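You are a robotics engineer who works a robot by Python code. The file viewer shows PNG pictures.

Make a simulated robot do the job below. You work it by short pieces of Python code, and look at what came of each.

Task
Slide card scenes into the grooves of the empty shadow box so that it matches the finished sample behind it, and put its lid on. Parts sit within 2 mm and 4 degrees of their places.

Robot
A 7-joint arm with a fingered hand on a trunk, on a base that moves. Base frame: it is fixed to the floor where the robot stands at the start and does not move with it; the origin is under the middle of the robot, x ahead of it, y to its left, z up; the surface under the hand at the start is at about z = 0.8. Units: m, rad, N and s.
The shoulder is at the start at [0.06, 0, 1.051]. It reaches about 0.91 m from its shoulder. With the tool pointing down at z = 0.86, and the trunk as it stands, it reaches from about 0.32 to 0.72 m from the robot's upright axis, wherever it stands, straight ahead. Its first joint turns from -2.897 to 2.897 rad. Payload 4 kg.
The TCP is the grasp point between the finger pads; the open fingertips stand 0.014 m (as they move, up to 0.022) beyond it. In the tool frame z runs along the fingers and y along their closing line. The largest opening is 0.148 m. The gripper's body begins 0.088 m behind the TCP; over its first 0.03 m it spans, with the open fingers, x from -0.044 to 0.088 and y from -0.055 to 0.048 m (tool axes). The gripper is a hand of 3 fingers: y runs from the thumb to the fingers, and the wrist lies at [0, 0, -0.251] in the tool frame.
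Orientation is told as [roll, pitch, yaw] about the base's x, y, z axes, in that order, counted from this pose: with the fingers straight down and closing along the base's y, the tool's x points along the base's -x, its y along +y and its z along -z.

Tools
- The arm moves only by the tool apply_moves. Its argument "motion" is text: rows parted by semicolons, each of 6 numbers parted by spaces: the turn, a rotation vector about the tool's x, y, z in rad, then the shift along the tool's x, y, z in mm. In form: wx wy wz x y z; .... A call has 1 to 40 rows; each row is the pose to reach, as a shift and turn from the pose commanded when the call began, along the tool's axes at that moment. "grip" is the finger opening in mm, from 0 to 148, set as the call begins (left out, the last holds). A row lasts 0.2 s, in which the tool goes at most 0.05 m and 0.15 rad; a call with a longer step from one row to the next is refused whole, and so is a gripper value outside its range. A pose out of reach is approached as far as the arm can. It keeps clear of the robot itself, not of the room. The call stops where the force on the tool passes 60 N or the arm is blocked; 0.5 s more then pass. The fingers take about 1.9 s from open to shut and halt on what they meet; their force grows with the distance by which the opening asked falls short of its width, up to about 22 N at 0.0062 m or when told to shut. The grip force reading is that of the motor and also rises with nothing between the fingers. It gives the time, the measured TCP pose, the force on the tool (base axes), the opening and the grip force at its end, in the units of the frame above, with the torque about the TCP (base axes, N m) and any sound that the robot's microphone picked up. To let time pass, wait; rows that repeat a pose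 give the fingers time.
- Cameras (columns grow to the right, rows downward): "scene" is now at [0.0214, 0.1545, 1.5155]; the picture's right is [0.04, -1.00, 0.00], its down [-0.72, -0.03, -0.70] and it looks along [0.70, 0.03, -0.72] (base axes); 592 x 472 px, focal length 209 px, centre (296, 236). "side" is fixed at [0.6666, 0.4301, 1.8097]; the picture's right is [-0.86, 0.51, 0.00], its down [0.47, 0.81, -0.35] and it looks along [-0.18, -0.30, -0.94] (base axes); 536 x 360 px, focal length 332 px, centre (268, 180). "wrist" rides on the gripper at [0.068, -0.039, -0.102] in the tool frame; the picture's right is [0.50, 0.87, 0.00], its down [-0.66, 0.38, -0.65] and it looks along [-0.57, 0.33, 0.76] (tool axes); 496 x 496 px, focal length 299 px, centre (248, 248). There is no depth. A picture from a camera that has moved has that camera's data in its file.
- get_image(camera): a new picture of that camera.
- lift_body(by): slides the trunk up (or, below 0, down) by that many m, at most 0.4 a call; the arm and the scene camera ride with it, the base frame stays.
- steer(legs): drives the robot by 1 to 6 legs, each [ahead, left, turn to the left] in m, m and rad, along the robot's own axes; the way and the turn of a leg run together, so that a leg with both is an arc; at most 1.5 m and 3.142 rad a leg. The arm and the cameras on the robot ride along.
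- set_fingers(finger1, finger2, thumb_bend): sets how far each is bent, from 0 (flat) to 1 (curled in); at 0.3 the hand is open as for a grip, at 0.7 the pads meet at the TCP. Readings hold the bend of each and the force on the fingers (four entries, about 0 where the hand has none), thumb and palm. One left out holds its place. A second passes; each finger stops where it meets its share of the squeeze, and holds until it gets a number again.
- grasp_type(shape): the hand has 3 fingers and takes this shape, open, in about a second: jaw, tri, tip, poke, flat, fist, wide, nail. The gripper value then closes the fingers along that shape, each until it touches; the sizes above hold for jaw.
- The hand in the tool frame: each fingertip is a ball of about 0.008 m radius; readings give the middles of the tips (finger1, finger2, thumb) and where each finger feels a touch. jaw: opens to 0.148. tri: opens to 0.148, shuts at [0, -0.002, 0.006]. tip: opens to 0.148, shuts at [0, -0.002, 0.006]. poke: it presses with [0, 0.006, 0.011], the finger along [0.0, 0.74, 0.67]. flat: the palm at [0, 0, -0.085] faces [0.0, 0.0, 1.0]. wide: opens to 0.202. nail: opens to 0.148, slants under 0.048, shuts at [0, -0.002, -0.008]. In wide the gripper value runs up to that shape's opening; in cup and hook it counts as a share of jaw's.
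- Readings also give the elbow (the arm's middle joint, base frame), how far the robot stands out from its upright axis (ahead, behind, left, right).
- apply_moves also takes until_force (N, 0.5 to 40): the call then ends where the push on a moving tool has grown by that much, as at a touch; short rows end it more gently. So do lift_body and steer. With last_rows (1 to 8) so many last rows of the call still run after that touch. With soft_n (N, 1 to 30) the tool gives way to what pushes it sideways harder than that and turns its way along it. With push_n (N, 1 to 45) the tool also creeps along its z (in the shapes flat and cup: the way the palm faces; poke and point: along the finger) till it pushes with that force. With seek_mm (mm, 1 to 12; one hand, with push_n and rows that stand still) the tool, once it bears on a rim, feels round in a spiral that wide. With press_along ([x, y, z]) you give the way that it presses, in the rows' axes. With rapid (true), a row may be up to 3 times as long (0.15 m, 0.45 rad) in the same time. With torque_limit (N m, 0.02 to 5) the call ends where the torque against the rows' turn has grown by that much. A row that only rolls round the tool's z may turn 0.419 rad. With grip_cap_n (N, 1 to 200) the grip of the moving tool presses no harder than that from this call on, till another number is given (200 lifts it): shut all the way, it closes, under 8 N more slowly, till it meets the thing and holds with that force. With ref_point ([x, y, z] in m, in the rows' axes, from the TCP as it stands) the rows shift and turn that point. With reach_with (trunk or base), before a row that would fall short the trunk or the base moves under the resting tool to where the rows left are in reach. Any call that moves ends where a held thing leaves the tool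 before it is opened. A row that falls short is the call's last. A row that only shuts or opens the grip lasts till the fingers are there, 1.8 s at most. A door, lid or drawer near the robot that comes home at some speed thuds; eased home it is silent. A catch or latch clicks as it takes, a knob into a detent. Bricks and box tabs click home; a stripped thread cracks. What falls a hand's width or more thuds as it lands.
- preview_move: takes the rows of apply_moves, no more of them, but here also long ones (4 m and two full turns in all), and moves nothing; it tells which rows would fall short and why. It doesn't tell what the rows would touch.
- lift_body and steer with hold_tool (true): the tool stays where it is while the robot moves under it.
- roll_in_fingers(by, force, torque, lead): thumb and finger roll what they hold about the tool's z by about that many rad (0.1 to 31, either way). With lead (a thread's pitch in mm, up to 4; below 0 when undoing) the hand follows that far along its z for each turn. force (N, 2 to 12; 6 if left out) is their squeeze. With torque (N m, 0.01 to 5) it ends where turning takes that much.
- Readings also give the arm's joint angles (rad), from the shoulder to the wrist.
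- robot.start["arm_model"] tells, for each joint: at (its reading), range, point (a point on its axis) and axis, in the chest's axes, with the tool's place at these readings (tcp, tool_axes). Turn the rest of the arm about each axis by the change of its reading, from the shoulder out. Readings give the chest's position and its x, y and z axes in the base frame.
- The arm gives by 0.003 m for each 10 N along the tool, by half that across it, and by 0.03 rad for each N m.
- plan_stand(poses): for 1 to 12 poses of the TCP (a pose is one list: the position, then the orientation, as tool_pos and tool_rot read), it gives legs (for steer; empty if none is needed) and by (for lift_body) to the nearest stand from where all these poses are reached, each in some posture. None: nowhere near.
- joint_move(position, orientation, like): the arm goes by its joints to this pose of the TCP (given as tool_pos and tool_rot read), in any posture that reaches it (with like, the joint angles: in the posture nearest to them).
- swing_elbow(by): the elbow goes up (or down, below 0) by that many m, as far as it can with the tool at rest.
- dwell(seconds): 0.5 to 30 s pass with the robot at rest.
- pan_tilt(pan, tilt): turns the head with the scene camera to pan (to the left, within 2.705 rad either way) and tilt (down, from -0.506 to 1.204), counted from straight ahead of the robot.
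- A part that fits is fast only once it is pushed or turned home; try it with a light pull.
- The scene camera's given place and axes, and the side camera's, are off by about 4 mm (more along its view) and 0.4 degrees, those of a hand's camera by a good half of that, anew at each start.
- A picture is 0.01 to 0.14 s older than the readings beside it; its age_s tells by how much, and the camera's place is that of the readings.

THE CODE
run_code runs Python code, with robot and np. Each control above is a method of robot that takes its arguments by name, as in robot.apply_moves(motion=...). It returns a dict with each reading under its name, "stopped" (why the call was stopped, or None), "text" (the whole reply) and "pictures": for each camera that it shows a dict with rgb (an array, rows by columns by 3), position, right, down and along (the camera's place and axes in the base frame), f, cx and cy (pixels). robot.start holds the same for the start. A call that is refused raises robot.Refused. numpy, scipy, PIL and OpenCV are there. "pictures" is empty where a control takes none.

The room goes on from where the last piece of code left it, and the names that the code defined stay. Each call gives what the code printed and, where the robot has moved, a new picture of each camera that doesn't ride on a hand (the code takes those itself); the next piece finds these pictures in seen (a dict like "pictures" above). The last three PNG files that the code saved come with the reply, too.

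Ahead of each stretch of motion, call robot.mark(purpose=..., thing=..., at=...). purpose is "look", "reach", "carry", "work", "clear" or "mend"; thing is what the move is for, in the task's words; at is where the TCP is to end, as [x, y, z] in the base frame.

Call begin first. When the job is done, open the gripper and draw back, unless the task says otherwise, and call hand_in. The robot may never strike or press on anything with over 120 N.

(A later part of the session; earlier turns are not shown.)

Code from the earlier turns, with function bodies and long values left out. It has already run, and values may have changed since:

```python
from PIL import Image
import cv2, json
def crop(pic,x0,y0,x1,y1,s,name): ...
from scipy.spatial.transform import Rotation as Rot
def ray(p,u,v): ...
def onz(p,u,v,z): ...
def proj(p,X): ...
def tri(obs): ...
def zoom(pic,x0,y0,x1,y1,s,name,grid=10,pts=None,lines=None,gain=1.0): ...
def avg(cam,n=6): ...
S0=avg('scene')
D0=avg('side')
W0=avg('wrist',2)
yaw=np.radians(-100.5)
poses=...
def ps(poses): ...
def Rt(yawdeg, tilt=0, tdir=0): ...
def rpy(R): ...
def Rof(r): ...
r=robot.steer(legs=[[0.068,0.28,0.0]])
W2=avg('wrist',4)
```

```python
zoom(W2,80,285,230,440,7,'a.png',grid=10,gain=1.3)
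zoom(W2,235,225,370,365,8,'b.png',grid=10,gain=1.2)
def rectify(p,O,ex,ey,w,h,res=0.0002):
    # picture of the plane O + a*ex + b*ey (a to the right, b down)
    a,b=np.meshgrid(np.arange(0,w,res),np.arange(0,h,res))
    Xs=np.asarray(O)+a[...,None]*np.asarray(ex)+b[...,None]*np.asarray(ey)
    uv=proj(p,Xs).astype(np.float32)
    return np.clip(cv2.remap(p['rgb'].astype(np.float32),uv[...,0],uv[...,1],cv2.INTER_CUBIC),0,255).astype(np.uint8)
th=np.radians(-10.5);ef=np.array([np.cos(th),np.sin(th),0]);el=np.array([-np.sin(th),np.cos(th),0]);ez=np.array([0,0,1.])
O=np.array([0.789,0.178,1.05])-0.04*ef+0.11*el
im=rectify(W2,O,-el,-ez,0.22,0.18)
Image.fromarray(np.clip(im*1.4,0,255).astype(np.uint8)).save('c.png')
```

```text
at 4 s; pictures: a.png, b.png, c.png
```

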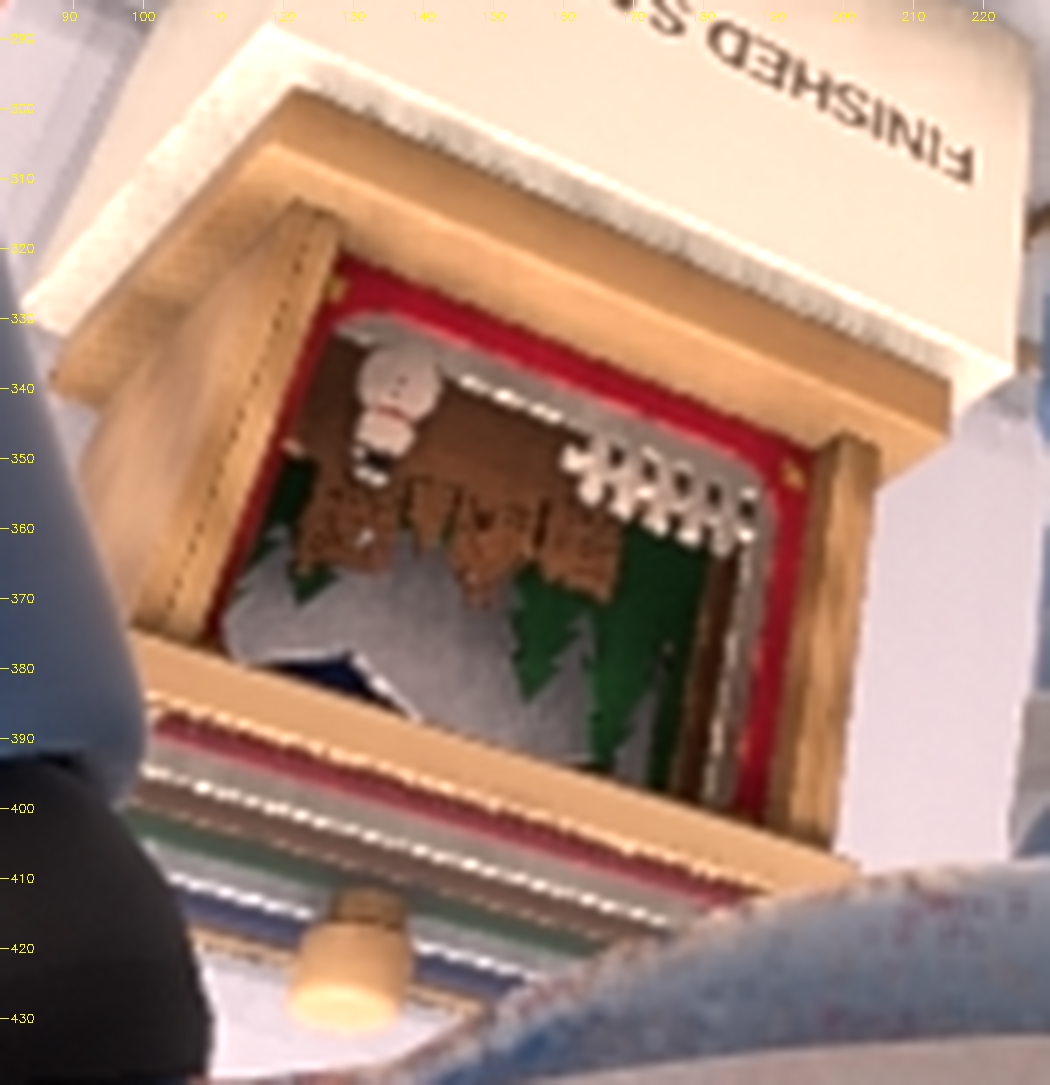

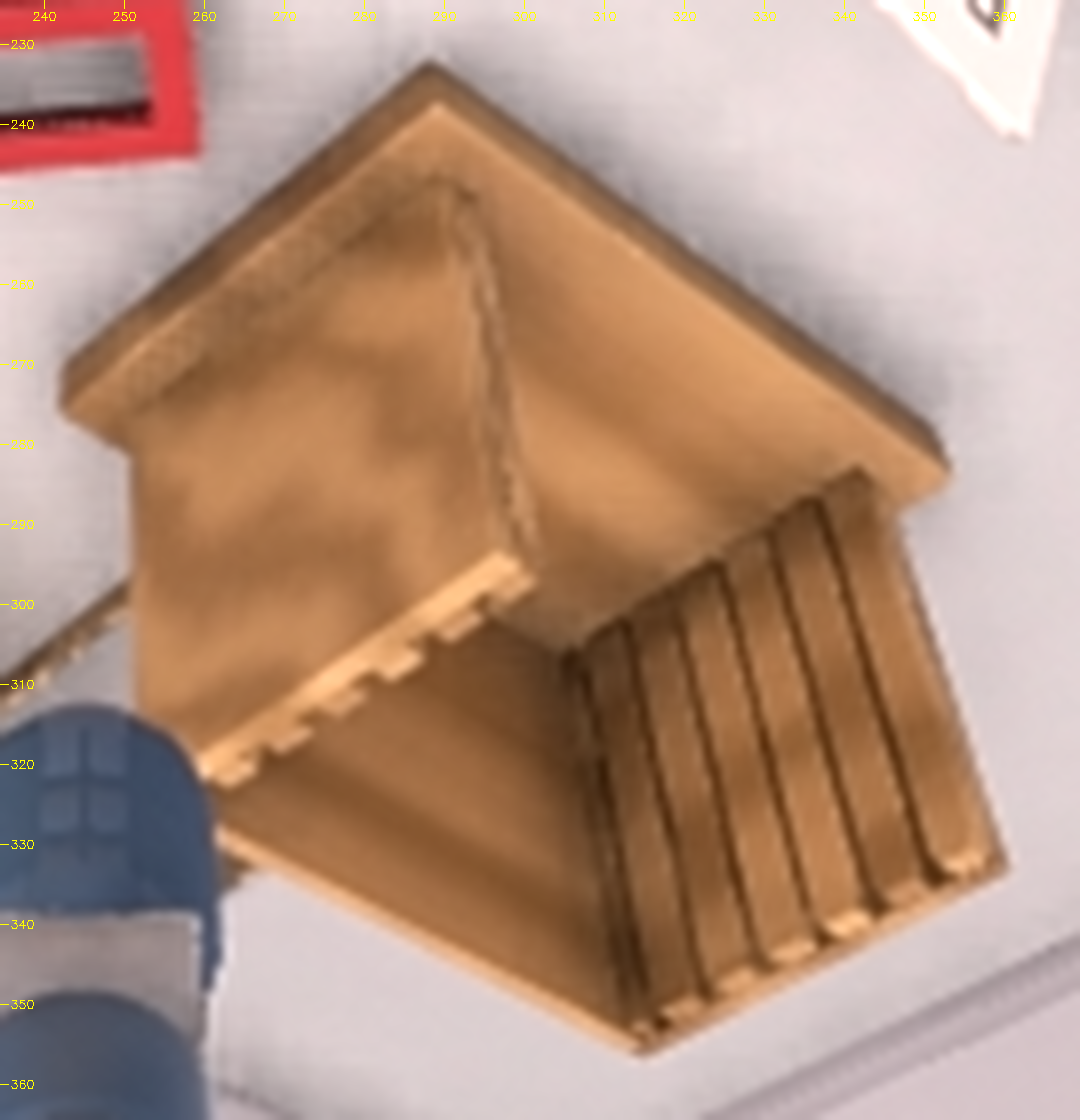

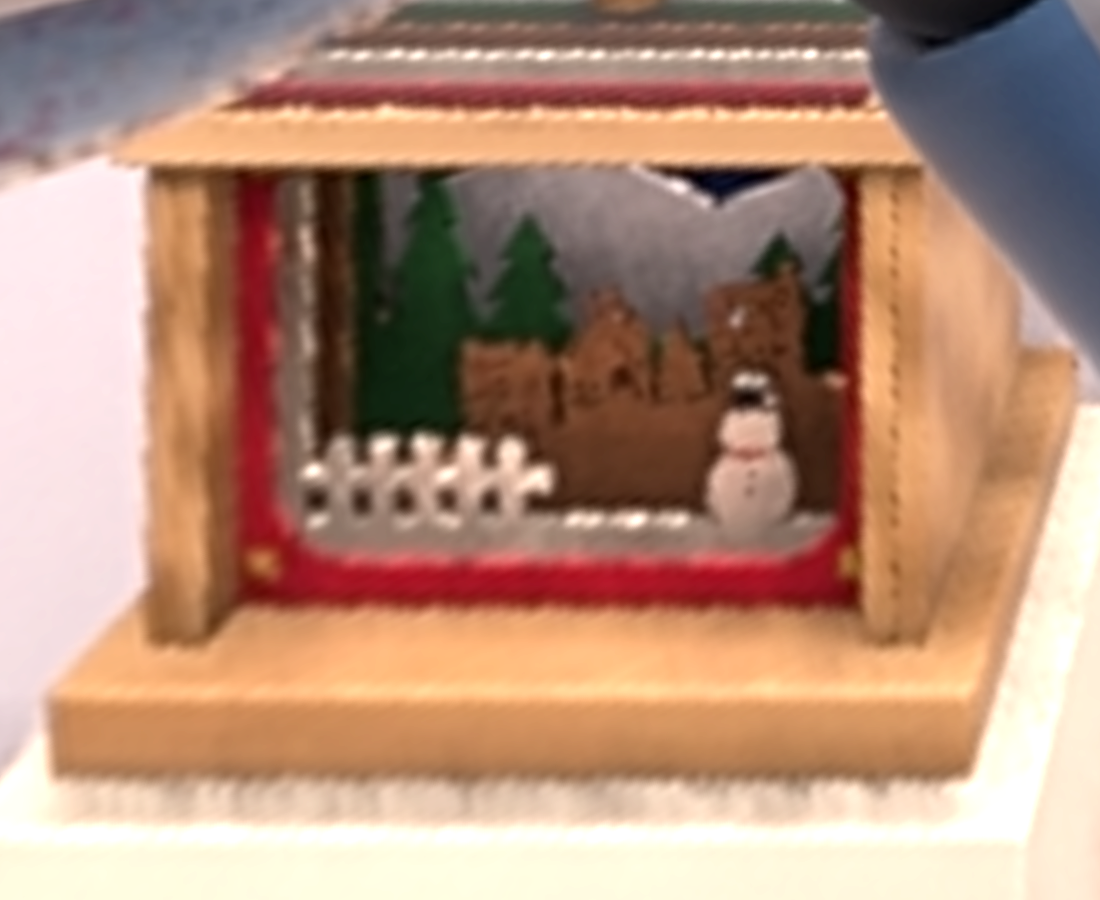

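```python
from scipy.spatial.transform import Slerp
st={'r':r}
def cur():
    r=st['r'];return np.array(r['tool_pos'],float),Rof(r['tool_rot'])
def rows_for(poses):
    p0,R0=cur();out=[]
    for p,R in poses:
        w=Rot.from_matrix(R0.T@R).as_rotvec();d=R0.T@(np.asarray(p)-p0)*1000
        out.append(' '.join('%.5f'%a for a in w)+' '+' '.join('%.2f'%a for a in d))
    return '; '.join(out)
def flow(way,R1=None,v=0.035,w=0.12,rad=0.03,rspan=(0,1),vend=None):
    # rounded polyline through way, eased; v = largest step per row
    p0,R0=cur();R1=R0 if R1 is None else R1
    pts=[p0]+[np.asarray(a,float) for a in way];dense=[pts[0]]
    for i in range(1,len(pts)-1):
        a,b,c=pts[i-1],pts[i],pts[i+1];la,lc=np.linalg.norm(a-b),np.linalg.norm(c-b)
        ra=min(rad,la*(0.9 if i==1 else 0.5));rc=min(rad,lc*(0.9 if i==len(pts)-2 else 0.5))
        A=b+(a-b)/la*ra;C=b+(c-b)/lc*rc
        for t in np.linspace(0,1,15):dense.append((1-t)**2*A+2*t*(1-t)*b+t*t*C)
    dense.append(pts[-1]);dense=np.array(dense)
    s=np.r_[0,np.cumsum(np.linalg.norm(np.diff(dense,axis=0),axis=1)+1e-9)];L=s[-1]
    rv=Rot.from_matrix(R0.T@R1).as_rotvec();ang=np.linalg.norm(rv)
    for n in range(1,41):
        k=np.arange(1,n+1);sp=np.minimum(np.minimum(k,n+1-k)/3.0,1.0);u=np.cumsum(sp)/sp.sum()
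        ur=np.clip((u-rspan[0])/(rspan[1]-rspan[0]),0,1)
        if np.max(np.diff(np.r_[0,u]))*L<=v and np.max(np.diff(np.r_[0,ur]))*ang<=w:break
    return [(np.array([np.interp(a*L,s,dense[:,j]) for j in range(3)]),R0@Rot.from_rotvec(rv*b).as_matrix()) for a,b in zip(u,ur)]
def brief(r):
    print({k:r.get(k) for k in ['t','stopped','tool_pos','tool_rot','ft_force','moment','grip_width','finger_force','finger forces','fingertips','joint angles']})
    ex=[l for l in r['text'].split('\n') if l.split(':')[0] not in ('t','tool_pos','tool_rot','ft_force','moment','grip_width','finger_force','shape','bend','finger forces','fingertips','joint angles','elbow','trunk travel left (down, up)','robot x, y, heading','stands out','chest position','chest axes','head pan, tilt')]
    if ex:print(ex)
def go(poses,**kw):
    r=robot.apply_moves(motion=rows_for(poses),**kw);st['r']=r;brief(r);return r
print('album',tri([(S0,396,174),(D0,105,95)]))
RC=Rt(-100.5)
pl=flow([[0.575,-0.003,1.045]],RC,w=0.14)
print(len(pl),robot.preview_move(motion=rows_for(pl))['text'])
robot.mark(purpose="reach",thing="blue card scene",at=[0.586,-0.005,0.985])
r=go(pl,grip=36)
W3=avg('wrist',4);S3=avg('scene',3);D3=avg('side',3)
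zoom(W3,0,0,496,496,2,'a.png',grid=20)
```

```text
album (array([ 0.7729, -0.2006,  1.1018]), [array([ 0., -0.]), array([0., 0.])])
15 every row is in reach
fingertips at the last pose, as now bent (base frame): [[0.628, 0.06, 1.039], [0.603, -0.08, 1.039], [0.495, 0.012, 1.039]]
{'t': 7.7, 'stopped': None, 'tool_pos': [0.5759, -0.002, 1.0441], 'tool_rot': [-0.002, -0.004, -1.753], 'ft_force': [1.0, -0.3, -0.1], 'moment': [-0.01, 0.0, -0.01], 'grip_width': 0.0357, 'finger_force': 0.0, 'finger forces': [0.0, 0.0, 0.1, 0.0, 0.1, 0.0], 'fingertips': [[0.0225, 0.0131, 0.0062], [-0.0216, 0.0128, 0.0043], [-0.0001, -0.0262, 0.006]], 'joint angles': [0.283, 0.632, -0.422, 1.401, 0.262, 1.164, -0.553]}
["joints allow a turn about the tool's z of: [4.014, -3.142]"]
wrist noise 1.1621602696917375
scene noise 1.082104097137992
side noise 1.1173964534289802
at 8 s; pictures: scene, side, a.png
```

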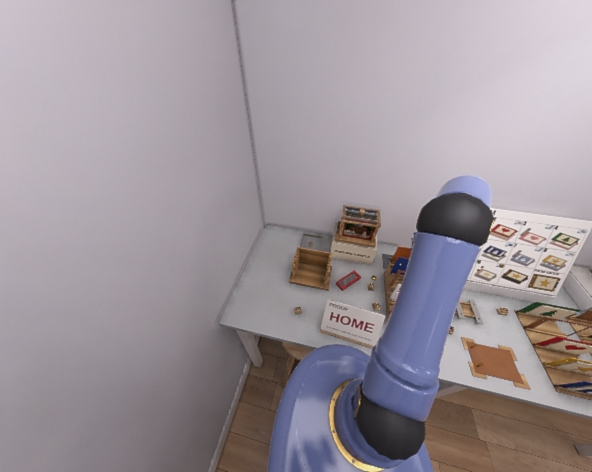

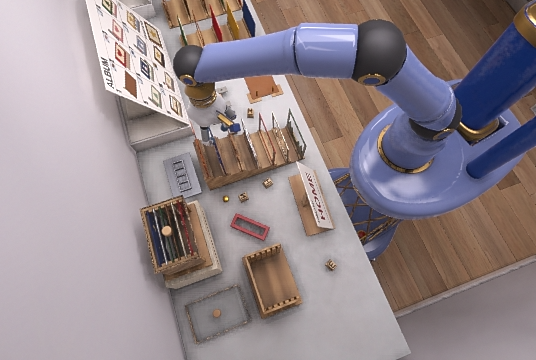

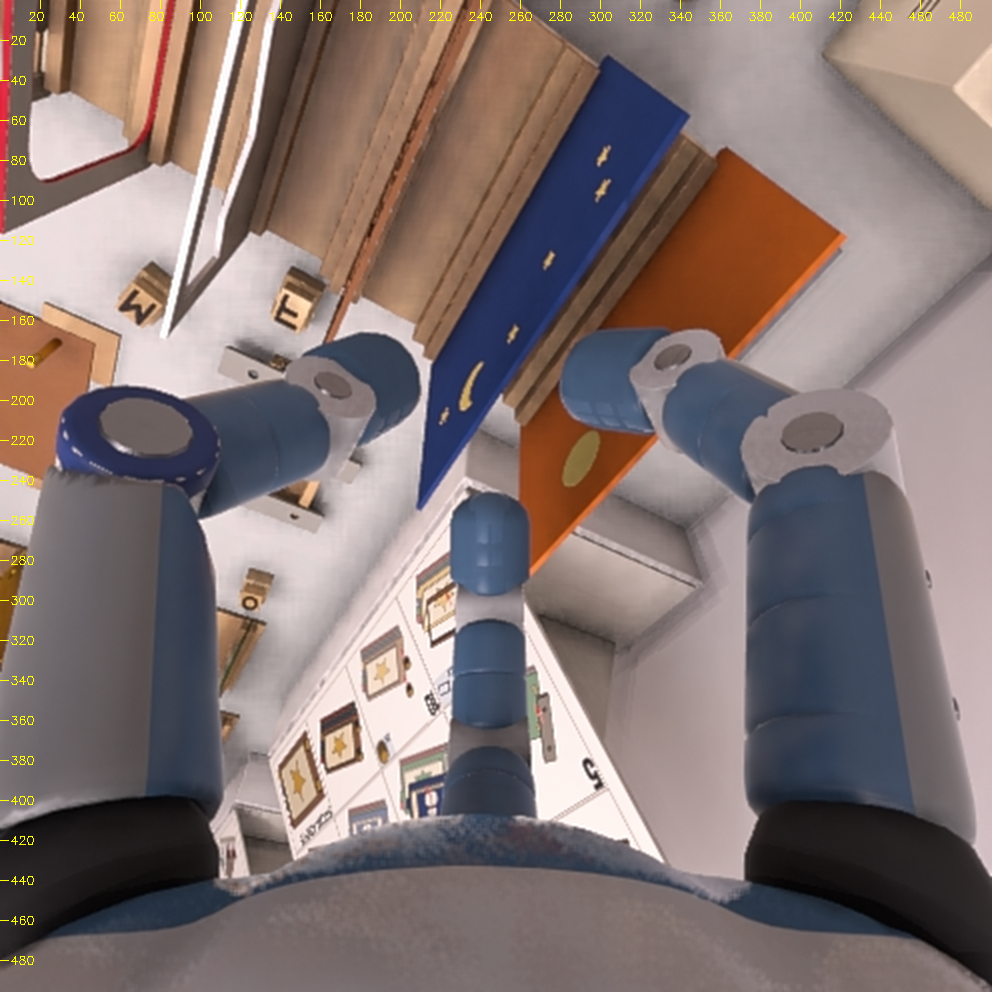

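```python
zoom(W3,280,15,440,140,6,'a.png',grid=10)
zoom(W3,60,140,280,300,5,'b.png',grid=10)
zoom(W2,0,0,270,300,4,'c.png',grid=10)
for p in (W0,W2,W3): print({a:b for a,b in p.items() if a!='rgb'})
```

```text
{'position': array([ 0.2516, -0.185 ,  1.2006]), 'right': array([-0.5015,  0.8652,  0.0008]), 'down': array([0.6554, 0.3792, 0.6533]), 'along': array([ 0.5649,  0.3282, -0.7571]), 'f': 299.4, 'cx': 248.0, 'cy': 248.0, 'age_s': 0.029}
{'position': array([0.3168, 0.0923, 1.2014]), 'right': array([-0.5  ,  0.866, -0.001]), 'down': array([0.655 , 0.3789, 0.6538]), 'along': array([ 0.5665,  0.3263, -0.7567]), 'f': 299.4, 'cx': 248.0, 'cy': 248.0, 'age_s': 0.024}
{'position': array([0.5477, 0.0712, 1.1468]), 'right': array([ 0.9424,  0.3343, -0.0001]), 'down': array([ 0.2525, -0.7116,  0.6557]), 'along': array([ 0.2191, -0.618 , -0.755 ]), 'f': 299.4, 'cx': 248.0, 'cy': 248.0, 'age_s': 0.041}
at 8 s; pictures: a.png, b.png, c.png
```

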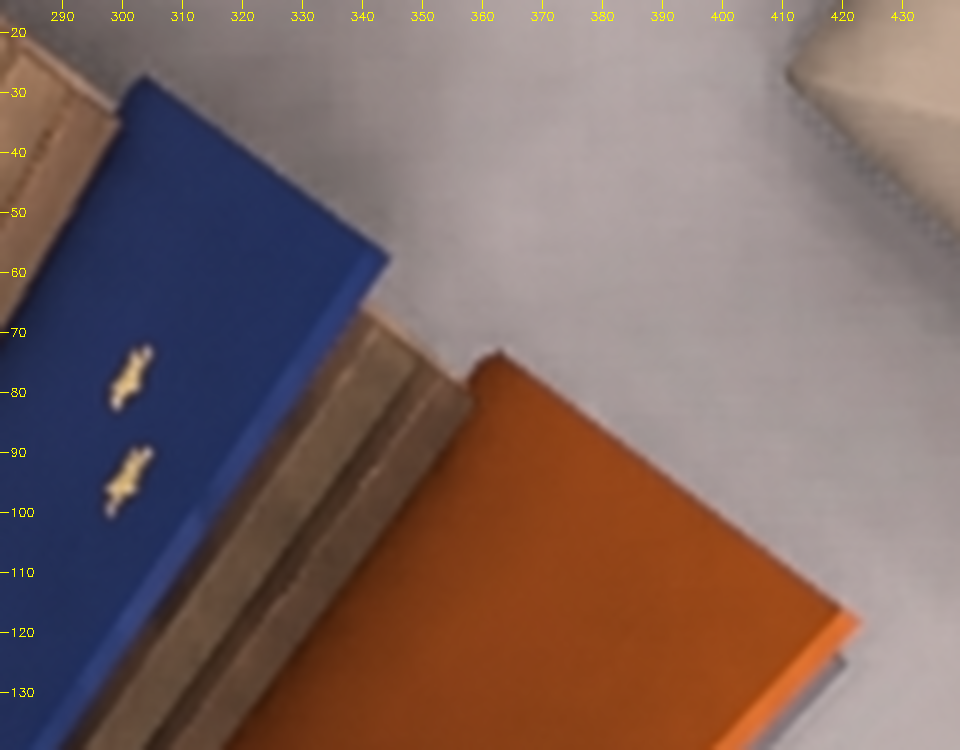

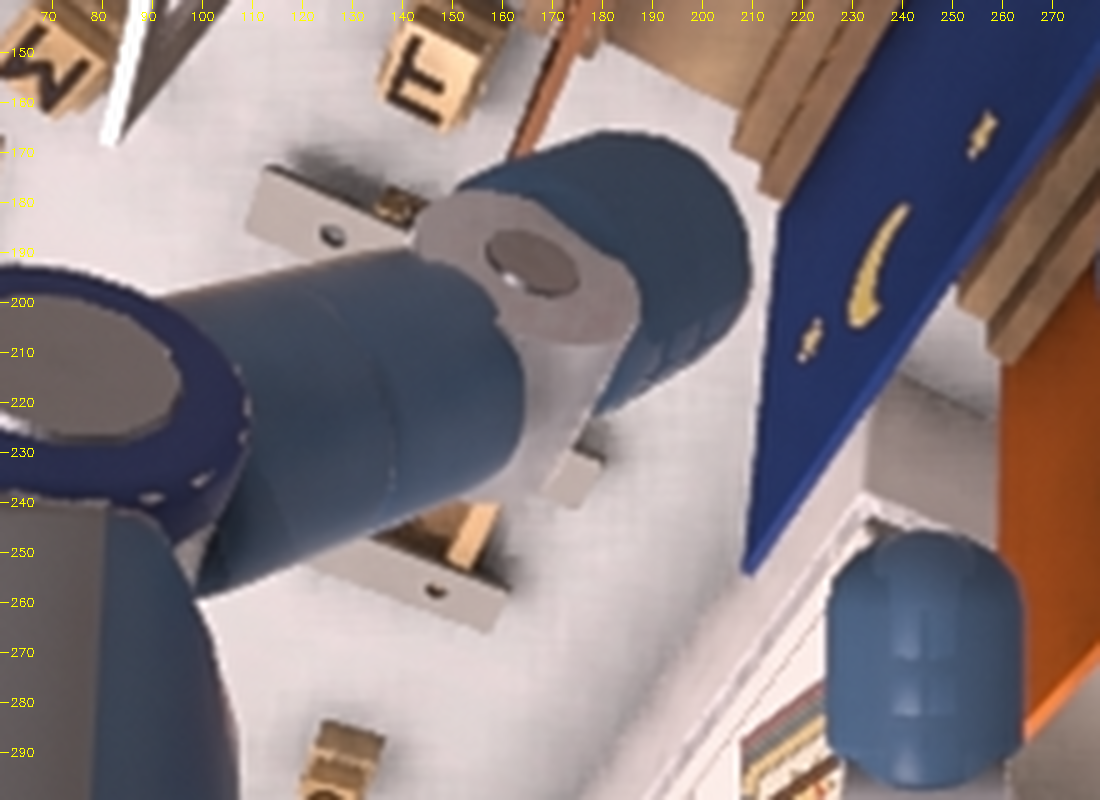

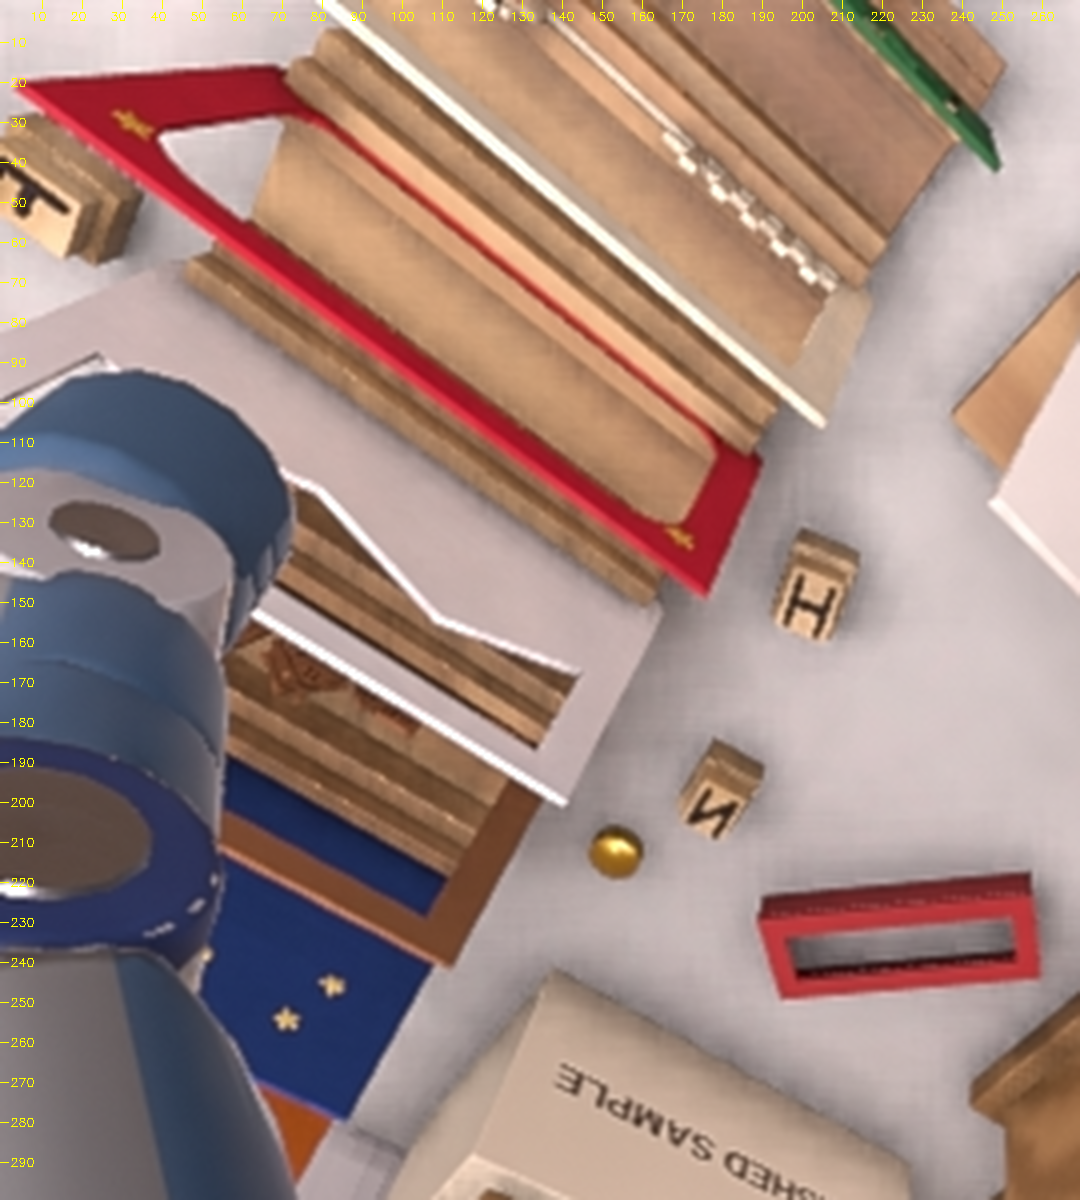

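```python
from scipy.optimize import least_squares
V={'S0':S0,'D0':D0,'W0':W0,'W2':W2,'W3':W3}
OB={
'greenR':[('S0',357.8,307.3),('D0',289,107.8),('W0',344.5,163)],
'greenL':[('S0',313.3,297.7),('D0',305.7,145.7),('W0',415,232),('W2',249,41.7)],
'creamR':[('S0',359.5,287.5),('D0',271.8,110.5),('W0',306,207.5)],
'creamL':[('S0',316.3,279.5),('D0',288.3,149.5),('W0',379,266.7),('W2',205.6,105.3)],
'redR':[('S0',360.3,274.8),('D0',259,112),('W0',280.3,238.3),('W2',2.5,21.3)],
'redL':[('S0',318.8,266.8),('D0',275,152.3),('W0',355.5,292),('W2',176.6,147.8)],
'whiteR':[('S0',362.3,257.8),('D0',240.3,115),('W0',246.5,277),('W3',81.6,168.5)],
'whiteL':[('S0',321.7,250.5),('W0',324,322.3),('W2',141,200.3)],
'brownR':[('S0',363,244.3),('W0',219.8,307.7)],
'brownL':[('S0',324.2,237.8),('W0',298.3,346.5),('W2',112.3,240.8)],
'blueR':[('S0',364.3,231.5),('D0',205.5,119),('W0',195,336.3),('W3',209,254.3)],
'blueL':[('S0',326.5,225.7),('W0',274.5,371),('W2',86.5,279),('W3',343,56.6)],
'orangeR':[('S0',365,221),('D0',189.5,120),('W0',175,361)],
'orangeL':[('S0',327.8,215.5),('W3',421.5,117)],
'boxBRtop':[('S0',266.7,224.5),('D0',244,256.7),('W0',353.5,381.3)],
'boxFRtop':[('D0',279.7,243.3),('W2',297.3,293.2)],
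'boxBLtop':[('S0',233.7,219.7),('D0',263.7,313.7),('W2',315,356.5)],
'boxFLtop':[('S0',223.5,235),('W2',360.8,332.7)],
'baseFL':[('S0',225.7,253.5),('D0',301.3,301.5),('W2',353.4,283)],
'baseFR':[('S0',263.7,260.3),('W2',289,237.3)],
'baseBR':[('S0',272.3,241.3),('D0',241.5,258),('W0',333,330.5),('W2',241.7,275.3)],
'lidknob':[('S0',256,219),('D0',216.3,312.7),('W0',329.7,373.5)],
'sampleknob':[('S0',297.2,182),('D0',166,230),('W2',129,428.5)],
'ball':[('S0',313,251.3),('D0',225.4,198.3),('W2',153.4,212.3)],
'pedFRbot':[('S0',313.7,238.7),('W2',138.5,242),('W3',410.7,27)],
}
def corr(p,c):
    Rc=np.stack([p['right'],p['down'],p['along']],1)
    Rc=Rot.from_matrix(Rc).as_matrix()
    q=dict(p);q['position']=p['position']+Rc@c[:3];R2=Rc@Rot.from_rotvec(c[3:6]).as_matrix()
    q['right'],q['down'],q['along']=R2.T;return q
def bundle(verbose=True,extra=None):
    keys=list(OB);vs=list(V);ci={'W':0,'S':1,'D':2}
    x0=np.r_[np.zeros(18+6*len(vs)),np.concatenate([tri([(V[a],u,v) for a,u,v in OB[k]])[0] for k in keys])]
    def un(x):
        C=x[:18].reshape(3,6);E=x[18:18+6*len(vs)].reshape(-1,6)
        return C,E,{a:corr(V[a],C[ci[a[0]]]+E[i]) for i,a in enumerate(vs)},dict(zip(keys,x[18+6*len(vs):].reshape(-1,3)))
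    def f(x):
        C,E,VV,XX=un(x);res=[]
        for k in keys:
            for a,u,v in OB[k]:res+=list((proj(VV[a],XX[k])-[u,v])/0.5)
        res+=list(C[0]/np.array([.002,.002,.003,.004,.004,.004]))+list((C[1:]/np.array([.004,.004,.006,.007,.007,.007])).ravel())
        res+=list((E/np.array([.0005]*3+[.001]*3)).ravel())
        for c in ('green','cream','red','white','brown','blue','orange'):
            res.append((XX[c+'L'][2]-XX[c+'R'][2])/0.0003)
            res.append((np.linalg.norm(XX[c+'L']-XX[c+'R'])-np.linalg.norm(XX['redL']-XX['redR']))/0.0003)
        if extra:res+=extra(XX)
        return np.array(res)
    s=least_squares(f,x0,loss='soft_l1',x_scale=0.001)
    C,E,VV,XX=un(s.x)
    if verbose:
        print(C,E,sep='\n')
        for k in keys:print(k,XX[k],[(a,*np.round(proj(VV[a],XX[k])-[u,v],1).tolist()) for a,u,v in OB[k]])
    return C,VV,XX
C,VV,XX=bundle()
for c in ('green','cream','red','white','brown','blue','orange'):
    d=XX[c+'L']-XX[c+'R'];print(c,(XX[c+'L']+XX[c+'R'])/2,np.linalg.norm(d),np.degrees(np.arctan2(-d[0],d[1])))
```

```text
[[ 0.0008 -0.0001  0.0007 -0.0031  0.0038  0.0011]
 [-0.0013 -0.0023 -0.0056  0.0009  0.0055 -0.0035]
 [-0.0003  0.0002  0.0045 -0.0046  0.0033  0.0011]]
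[[-0.     -0.     -0.      0.      0.0001 -0.0001]
 [-0.      0.      0.     -0.0001  0.0001  0.    ]
 [-0.      0.0001 -0.     -0.0005 -0.0001  0.0004]
 [ 0.     -0.0001 -0.      0.0002  0.     -0.0001]
 [ 0.      0.      0.      0.0001  0.0002 -0.0002]]
greenR [ 0.3193 -0.0267  0.9076] [('S0', 0.1, -0.4), ('D0', -0.0, 0.2), ('W0', 0.3, 0.1)]
greenL [0.3444 0.111  0.9077] [('S0', -0.2, -0.2), ('D0', 0.3, 0.2), ('W0', -0.1, -0.1), ('W2', -0.2, -0.1)]
creamR [ 0.3759 -0.0371  0.9244] [('S0', -0.1, 0.4), ('D0', 0.0, 0.1), ('W0', -0.1, 0.1)]
creamL [0.4011 0.1005 0.9244] [('S0', -0.0, -0.0), ('D0', 0.1, -0.0), ('W0', 0.1, -0.0), ('W2', -0.1, 0.0)]
redR [ 0.4169 -0.0449  0.9396] [('S0', 0.4, -0.2), ('D0', -0.2, -0.1), ('W0', -0.2, 0.5), ('W2', 0.4, -0.3)]
redL [0.442  0.0927 0.9396] [('S0', -0.2, -0.1), ('D0', 0.1, -0.7), ('W0', 0.0, -0.2), ('W2', -0.1, 0.1)]
whiteR [ 0.4738 -0.0552  0.9562] [('S0', -0.4, 0.1), ('D0', -0.2, -0.3), ('W0', 0.3, -0.2), ('W3', 0.0, 0.2)]
whiteL [0.4991 0.0823 0.9562] [('S0', -0.3, 0.3), ('W0', -0.0, -0.1), ('W2', 0.0, 0.1)]
brownR [ 0.5233 -0.0651  0.9714] [('S0', 0.3, 0.0), ('W0', -0.3, -0.4)]
brownL [0.5481 0.0724 0.9713] [('S0', -0.2, 0.1), ('W0', 0.1, 0.3), ('W2', 0.1, 0.1)]
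blueR [ 0.5715 -0.0742  0.9875] [('S0', 0.1, 0.1), ('D0', 0.1, 0.0), ('W0', 0.0, -0.2), ('W3', 0.1, -0.0)]
blueL [0.5976 0.0632 0.9875] [('S0', -0.3, -0.2), ('W0', 0.0, -0.1), ('W2', -0.2, 0.3), ('W3', -0.1, -0.0)]
orangeR [ 0.6132 -0.0819  1.0034] [('S0', 0.4, -0.2), ('D0', 0.3, 0.6), ('W0', -0.0, -0.0)]
orangeL [0.6393 0.0555 1.0034] [('S0', 0.2, -0.4), ('W3', -0.0, -0.0)]
boxBRtop [0.6629 0.3034 0.9209] [('S0', -0.2, 0.1), ('D0', -0.1, -0.1), ('W0', 0.0, 0.0)]
boxFRtop [0.5654 0.32   0.9207] [('D0', -0.7, -0.1), ('W2', 0.2, -0.0)]
boxBLtop [0.6883 0.4492 0.9226] [('S0', -0.0, -0.5), ('D0', -0.2, -0.1), ('W2', 0.2, -0.2)]
boxFLtop [0.5909 0.4654 0.9237] [('S0', 0.0, -0.0), ('W2', 0.0, -0.0)]
baseFL [0.5823 0.4792 0.8159] [('S0', 0.1, 0.2), ('D0', 0.6, 0.1), ('W2', -0.3, 0.1)]
baseFR [0.552  0.3093 0.8154] [('S0', 0.1, 0.5), ('W2', -0.0, 0.2)]
baseBR [0.671  0.2873 0.8099] [('S0', 0.2, -0.1), ('D0', -0.2, 0.0), ('W0', -0.2, 2.7), ('W2', 0.5, -1.4)]
lidknob [0.801  0.384  0.8262] [('S0', 0.2, 0.3), ('D0', 0.1, 0.1), ('W0', -0.1, 0.1)]
sampleknob [0.7876 0.1801 1.0544] [('S0', -0.1, -0.3), ('D0', 0.1, 0.0), ('W2', -0.0, -0.1)]
ball [0.6251 0.0992 0.8031] [('S0', 0.2, -0.1), ('D0', -0.0, 0.0), ('W2', 0.1, -0.0)]
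pedFRbot [0.7042 0.096  0.7967] [('S0', -0.1, 0.7), ('W2', -0.5, -0.0), ('W3', 0.1, -0.1)]
green [0.3318 0.0421 0.9076] 0.13995481630873247 -10.345657997912822
cream [0.3885 0.0317 0.9244] 0.13988288253919 -10.384856993852294
red [0.4295 0.0239 0.9396] 0.1398683930143854 -10.338509834606683
white [0.4865 0.0136 0.9562] 0.13982568790694022 -10.4241269166087
brown [0.5357 0.0037 0.9713] 0.13974108753983222 -10.204210520529703
blue [ 0.5846 -0.0055  0.9875] 0.13987557432128947 -10.754728390970559
orange [ 0.6262 -0.0132  1.0034] 0.13988074404041692 -10.767948734022465
at 8 s; pictures: none, as the robot has not moved
```

```python
def onplane(p,u,v,X0,n):
    d=ray(p,u,v);return p['position']+d*((np.asarray(X0)-p['position'])@n)/(d@n)
def totool(X,r=None):
    r=r or st['r'];return Rof(r['tool_rot']).T@(X-np.array(r['tool_pos']))
th=np.radians(-10.4);ef=np.array([np.cos(th),np.sin(th),0]);el=np.array([-np.sin(th),np.cos(th),0])
w=VV['W3'];p0,R0=cur()
print('blue bottom L',(lambda d:(d@ef,d@el,d[2]))(onplane(w,303.7,27.3,XX['blueL'],el)-XX['blueL']))
print('blue bottom R',(lambda d:(d@ef,d@el,d[2]))(onplane(w,215.5,181,XX['blueR'],el)-XX['blueR']))
print('orange bottom L',(lambda d:(d@ef,d@el,d[2]))(onplane(w,363,73,XX['orangeL'],el)-XX['orangeL']))
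print('thickness',onz(w,341.2,55.5,0.9875)@ef-onz(w,344.7,57.7,0.9875)@ef, onz(w,419.8,115.8,1.0034)@ef-onz(w,423.4,118.3,1.0034)@ef)
print('red bottom L',(lambda d:(d@ef,d@el,d[2]))(onplane(VV['W2'],190,114.5,XX['redL'],el)-XX['redL']))
print('white bottom L',(lambda d:(d@ef,d@el,d[2]))(onplane(VV['W2'],165,152,XX['whiteL'],el)-XX['whiteL']))
print('white window top L',(lambda d:(d@ef,d@el,d[2]))(onplane(VV['W2'],133.5,186.5,XX['whiteL'],ef)-XX['whiteL']))
print('brown window top L',(lambda d:(d@ef,d@el,d[2]))(onplane(VV['W2'],106,229,XX['brownL'],ef)-XX['brownL']))
for n,(u,v) in {'dip':(166,192),'pip':(73,213)}.items():
    print(n,totool(onplane(w,u,v,p0+R0[:,0]*0.009,R0[:,0])))
tips=[p0+R0@np.array(t) for t in st['r']['fingertips']]
zoom(w,20,140,400,340,3,'a.png',grid=20,pts=tips+[p0])
```

```text
blue bottom L (np.float64(-0.01224215549511215), np.float64(-2.9418753248463476e-18), np.float64(-0.054902856328521765))
blue bottom R (np.float64(-0.003906061558059751), np.float64(1.4729322209908672e-17), np.float64(-0.10368192041812407))
orange bottom L (np.float64(-0.010914819674574139), np.float64(5.485588089179226e-18), np.float64(-0.06415482046743426))
thickness -0.001948899701257667 -0.0023520081499487366
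red bottom L (np.float64(0.006974614819945165), np.float64(-9.427678147564422e-18), np.float64(-0.1111252719011997))
white bottom L (np.float64(0.0011852517519588058), np.float64(1.1669195636785057e-17), np.float64(-0.11320823176699435))
white window top L (np.float64(-2.7174288132991723e-17), np.float64(-0.011713307633428312), np.float64(-0.012913460851018188))
brown window top L (np.float64(-1.2230160327168643e-17), np.float64(-0.010500988504617784), np.float64(-0.010527322679928397))
dip [ 0.009  -0.0376 -0.0151]
pip [ 0.009  -0.0561 -0.0408]
at 8 s; pictures: a.png
```

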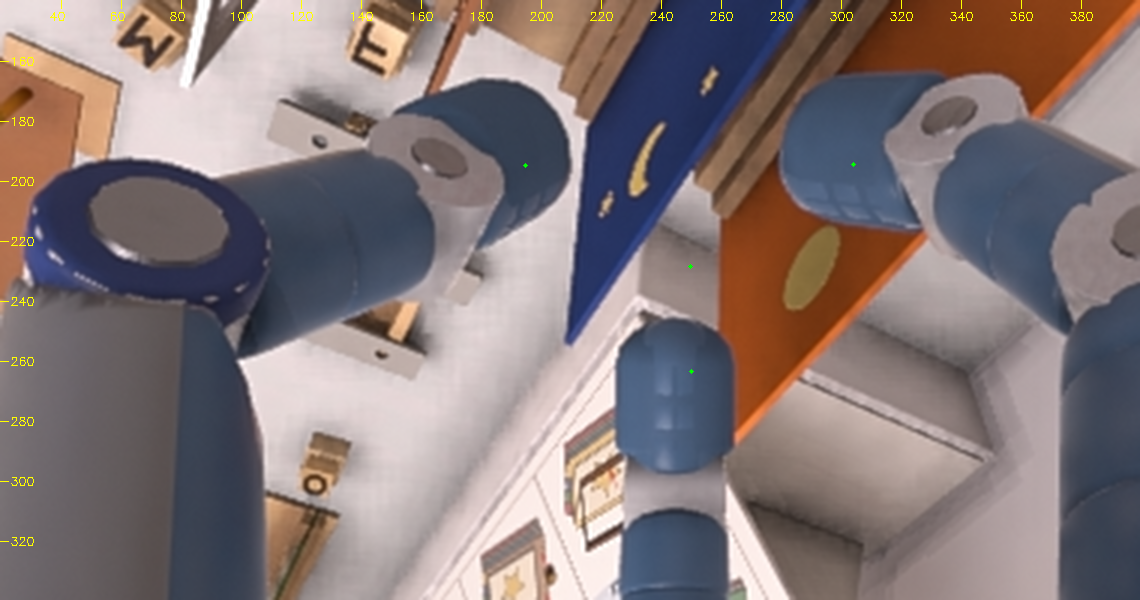

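```python
for i in range(2):
    g=robot.get_image(camera='wrist');print(g['text'],g['taken'],g['pictures']['wrist']['position'],g['pictures']['wrist']['along'])
r=robot.dwell(seconds=0.5);st['r']=r;brief(r)
g=robot.get_image(camera='wrist')['pictures']['wrist']
def camintool(p,r):
    R=Rof(r['tool_rot']);return R.T@(p['position']-r['tool_pos']),R.T@p['right'],R.T@p['down'],R.T@p['along']
print(camintool(g,r));print(camintool(W0,robot.start))
```

```text
taken  [0.5477 0.0712 1.1468] [ 0.2191 -0.618  -0.755 ]
taken  [0.5477 0.0712 1.1468] [ 0.2191 -0.618  -0.755 ]
{'t': 8.2, 'stopped': None, 'tool_pos': [0.576, -0.002, 1.0441], 'tool_rot': [0.0, -0.004, -1.753], 'ft_force': [0.8, -0.7, 0.0], 'moment': [-0.03, -0.01, -0.01], 'grip_width': 0.0357, 'finger_force': 0.1, 'finger forces': [0.1, 0.1, 0.0, 0.0, 0.1, 0.0], 'fingertips': [[0.0225, 0.0131, 0.0062], [-0.0216, 0.0128, 0.0043], [-0.0001, -0.0262, 0.006]], 'joint angles': [0.283, 0.63, -0.421, 1.403, 0.262, 1.162, -0.555]}
['mean force: [-0.03, -0.12, -0.26]']
(array([ 0.0658, -0.0405, -0.1033]), array([0.5014, 0.8652, 0.0006]), array([-0.6545,  0.3797, -0.6538]), array([-0.5659,  0.3275,  0.7567]))
(array([ 0.067 , -0.0403, -0.1031]), array([ 0.5015,  0.8652, -0.0022]), array([-0.6561,  0.3785, -0.653 ]), array([-0.5641,  0.329 ,  0.7573]))
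at 8 s; pictures: scene, side
```

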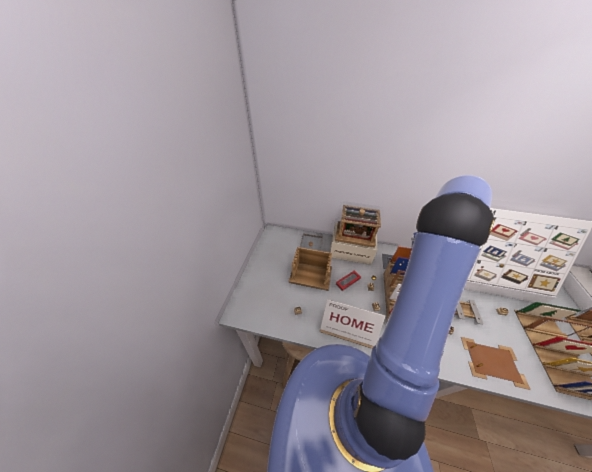

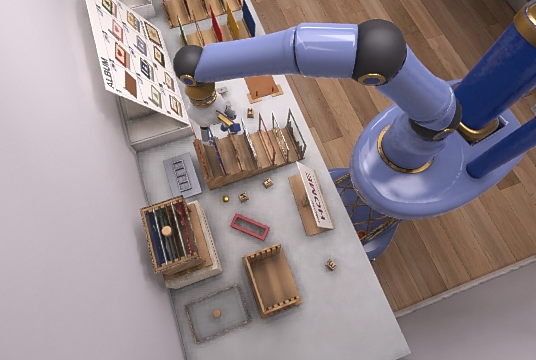

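```python
CT=np.array([0.068,-0.0393,-0.1023])
_a=np.array([-0.566,0.3268,0.7569]);_a/=np.linalg.norm(_a);_r=np.array([0.5,np.sqrt(3)/2,0]);CR=np.stack([_r,np.cross(_a,_r),_a],1)
def toolpose(p):
    Rc=Rot.from_matrix(np.stack([p['right'],p['down'],p['along']],1)).as_matrix();R=Rc@CR.T
    return p['position']-R@CT,R
def snap(n=1):
    ps_=[robot.get_image(camera='wrist')['pictures']['wrist'] for i in range(n)]
    p=dict(ps_[-1]);p['rgb']=np.mean([q['rgb'].astype(np.float32) for q in ps_[max(0,n-3):]],0)
    st['pose']=toolpose(p);return p
def cur(): return st['pose']
def go(poses,n=1,**kw):
    r=robot.apply_moves(motion=rows_for(poses),**kw);st['r']=r;brief(r)
    st['pic']=snap(n);print('cam pose',st['pose'][0],np.degrees(rpy(st['pose'][1])));return r
for p in (W0,W2,W3):print(toolpose(p)[0],np.degrees(rpy(toolpose(p)[1])))
snap()
RC=Rt(-100.5)
top=(XX['blueL']+XX['blueR'])/2
G=top-0.001*ef+0.0015*ez
print(G)
robot.mark(purpose="reach",thing="blue card scene",at=G.tolist())
r=go(flow([G+0.002*ef+0.025*ez,G],RC,v=0.016,rad=0.02))
Wa=st['pic']
w=corr(Wa,C[0]);p0,R0=cur()
zoom(w,100,60,460,360,3,'a.png',grid=20,pts=[p0+R0@np.array(t) for t in st['r']['fingertips']],lines=[(XX['blueL'],XX['blueR'])])
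```

```text
[ 0.3195 -0.1455  1.0983] [0.0314 0.0418 0.0972]
[0.3849 0.1315 1.0991] [-0.0397 -0.042   0.0014]
[ 0.5741 -0.0031  1.0447] [   0.0749   -0.1438 -100.4699]
[ 0.5836 -0.0054  0.989 ]
{'t': 9.8, 'stopped': None, 'tool_pos': [0.5836, -0.0042, 0.9886], 'tool_rot': [-0.002, 0.005, -1.751], 'ft_force': [-0.4, 0.1, -0.1], 'moment': [0.03, 0.0, 0.0], 'grip_width': 0.0357, 'finger_force': 0.0, 'finger forces': [0.0, 0.1, 0.0, 0.1, 0.0, 0.0], 'fingertips': [[0.0225, 0.0131, 0.0062], [-0.0216, 0.0128, 0.0043], [-0.0001, -0.0262, 0.006]], 'joint angles': [0.302, 0.721, -0.389, 1.424, 0.295, 1.059, -0.569]}
["joints allow a turn about the tool's z of: [4.014, -3.142]"]
cam pose [ 0.5836 -0.0043  0.9884] [  -0.1588    0.3406 -100.343 ]
at 10 s; pictures: scene, side, a.png
```

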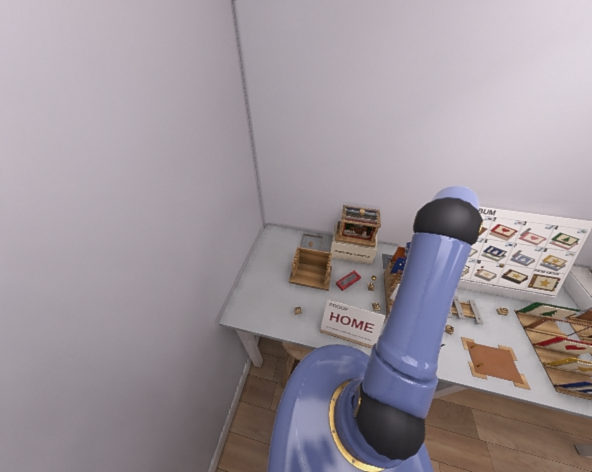

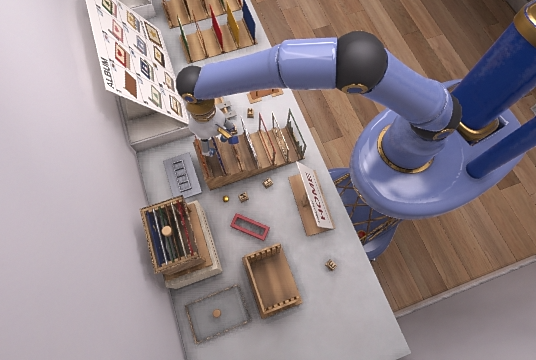

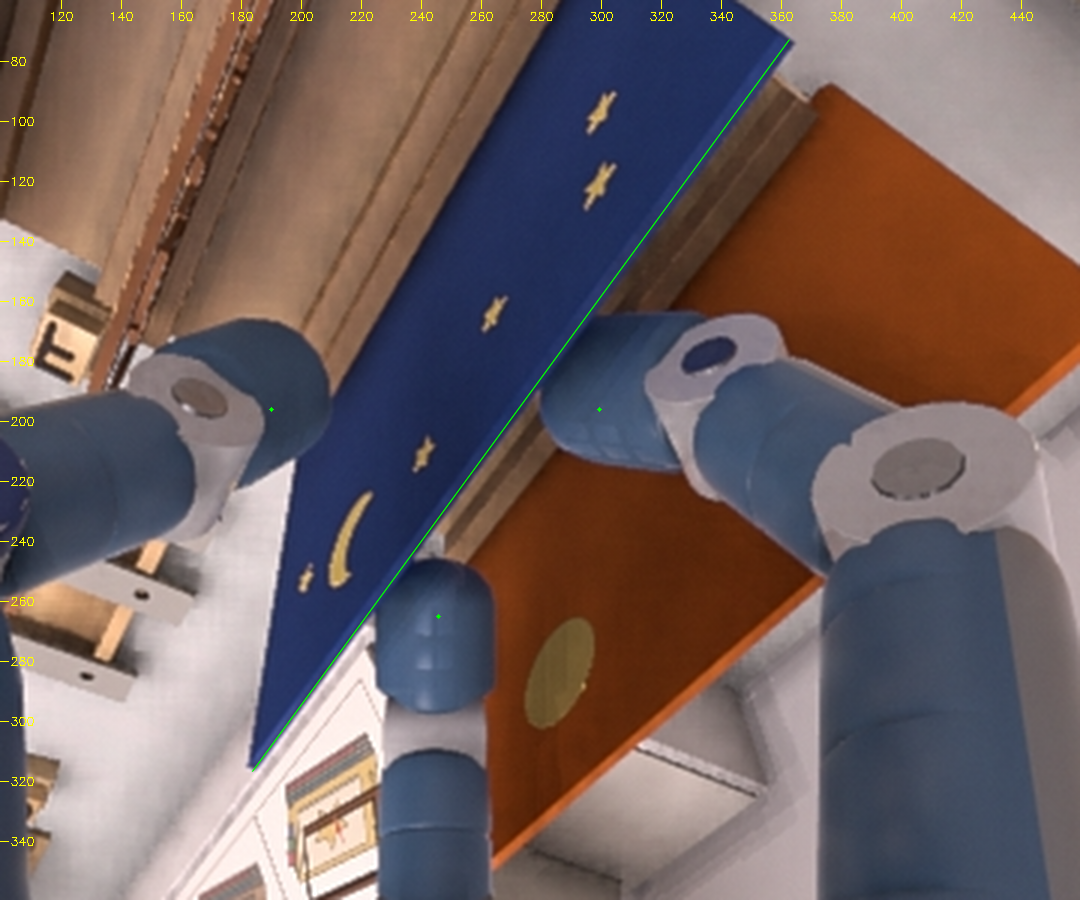

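```python
r=robot.apply_moves(motion="0 0 0 0 0 0",grip=0,grip_cap_n=10);st['r']=r;brief(r)
Wb=snap(3);print(cur()[0],np.degrees(rpy(cur()[1])))
w=corr(Wb,C[0]);p0,R0=cur()
zoom(w,100,0,460,360,3,'a.png',grid=20,pts=[p0+R0@np.array(t) for t in st['r']['fingertips']],lines=[(XX['blueL'],XX['blueR'])])
```

```text
{'t': 11.5, 'stopped': None, 'tool_pos': [0.5835, -0.0043, 0.9887], 'tool_rot': [-0.002, 0.005, -1.751], 'ft_force': [0.6, -0.2, 0.2], 'moment': [0.01, -0.04, 0.0], 'grip_width': 0.0026, 'finger_force': 9.8, 'finger forces': [6.9, 6.7, 0.0, 0.1, 7.8, 0.1], 'fingertips': [[0.0057, 0.0044, 0.0059], [-0.0068, 0.0042, 0.0048], [0.0, -0.0083, 0.006]], 'joint angles': [0.302, 0.721, -0.389, 1.424, 0.295, 1.059, -0.569]}
['mean force: [-0.08, -0.03, 0.23]', 'touch: [[0.0034, 0.0013, 0.0063], [-0.0042, 0.0013, 0.0056], [0.0003, -0.0035, 0.0061]]', "joints allow a turn about the tool's z of: [4.014, -3.142]"]
[ 0.5835 -0.0043  0.9885] [  -0.167     0.3332 -100.36  ]
at 11 s; pictures: scene, side, a.png
```

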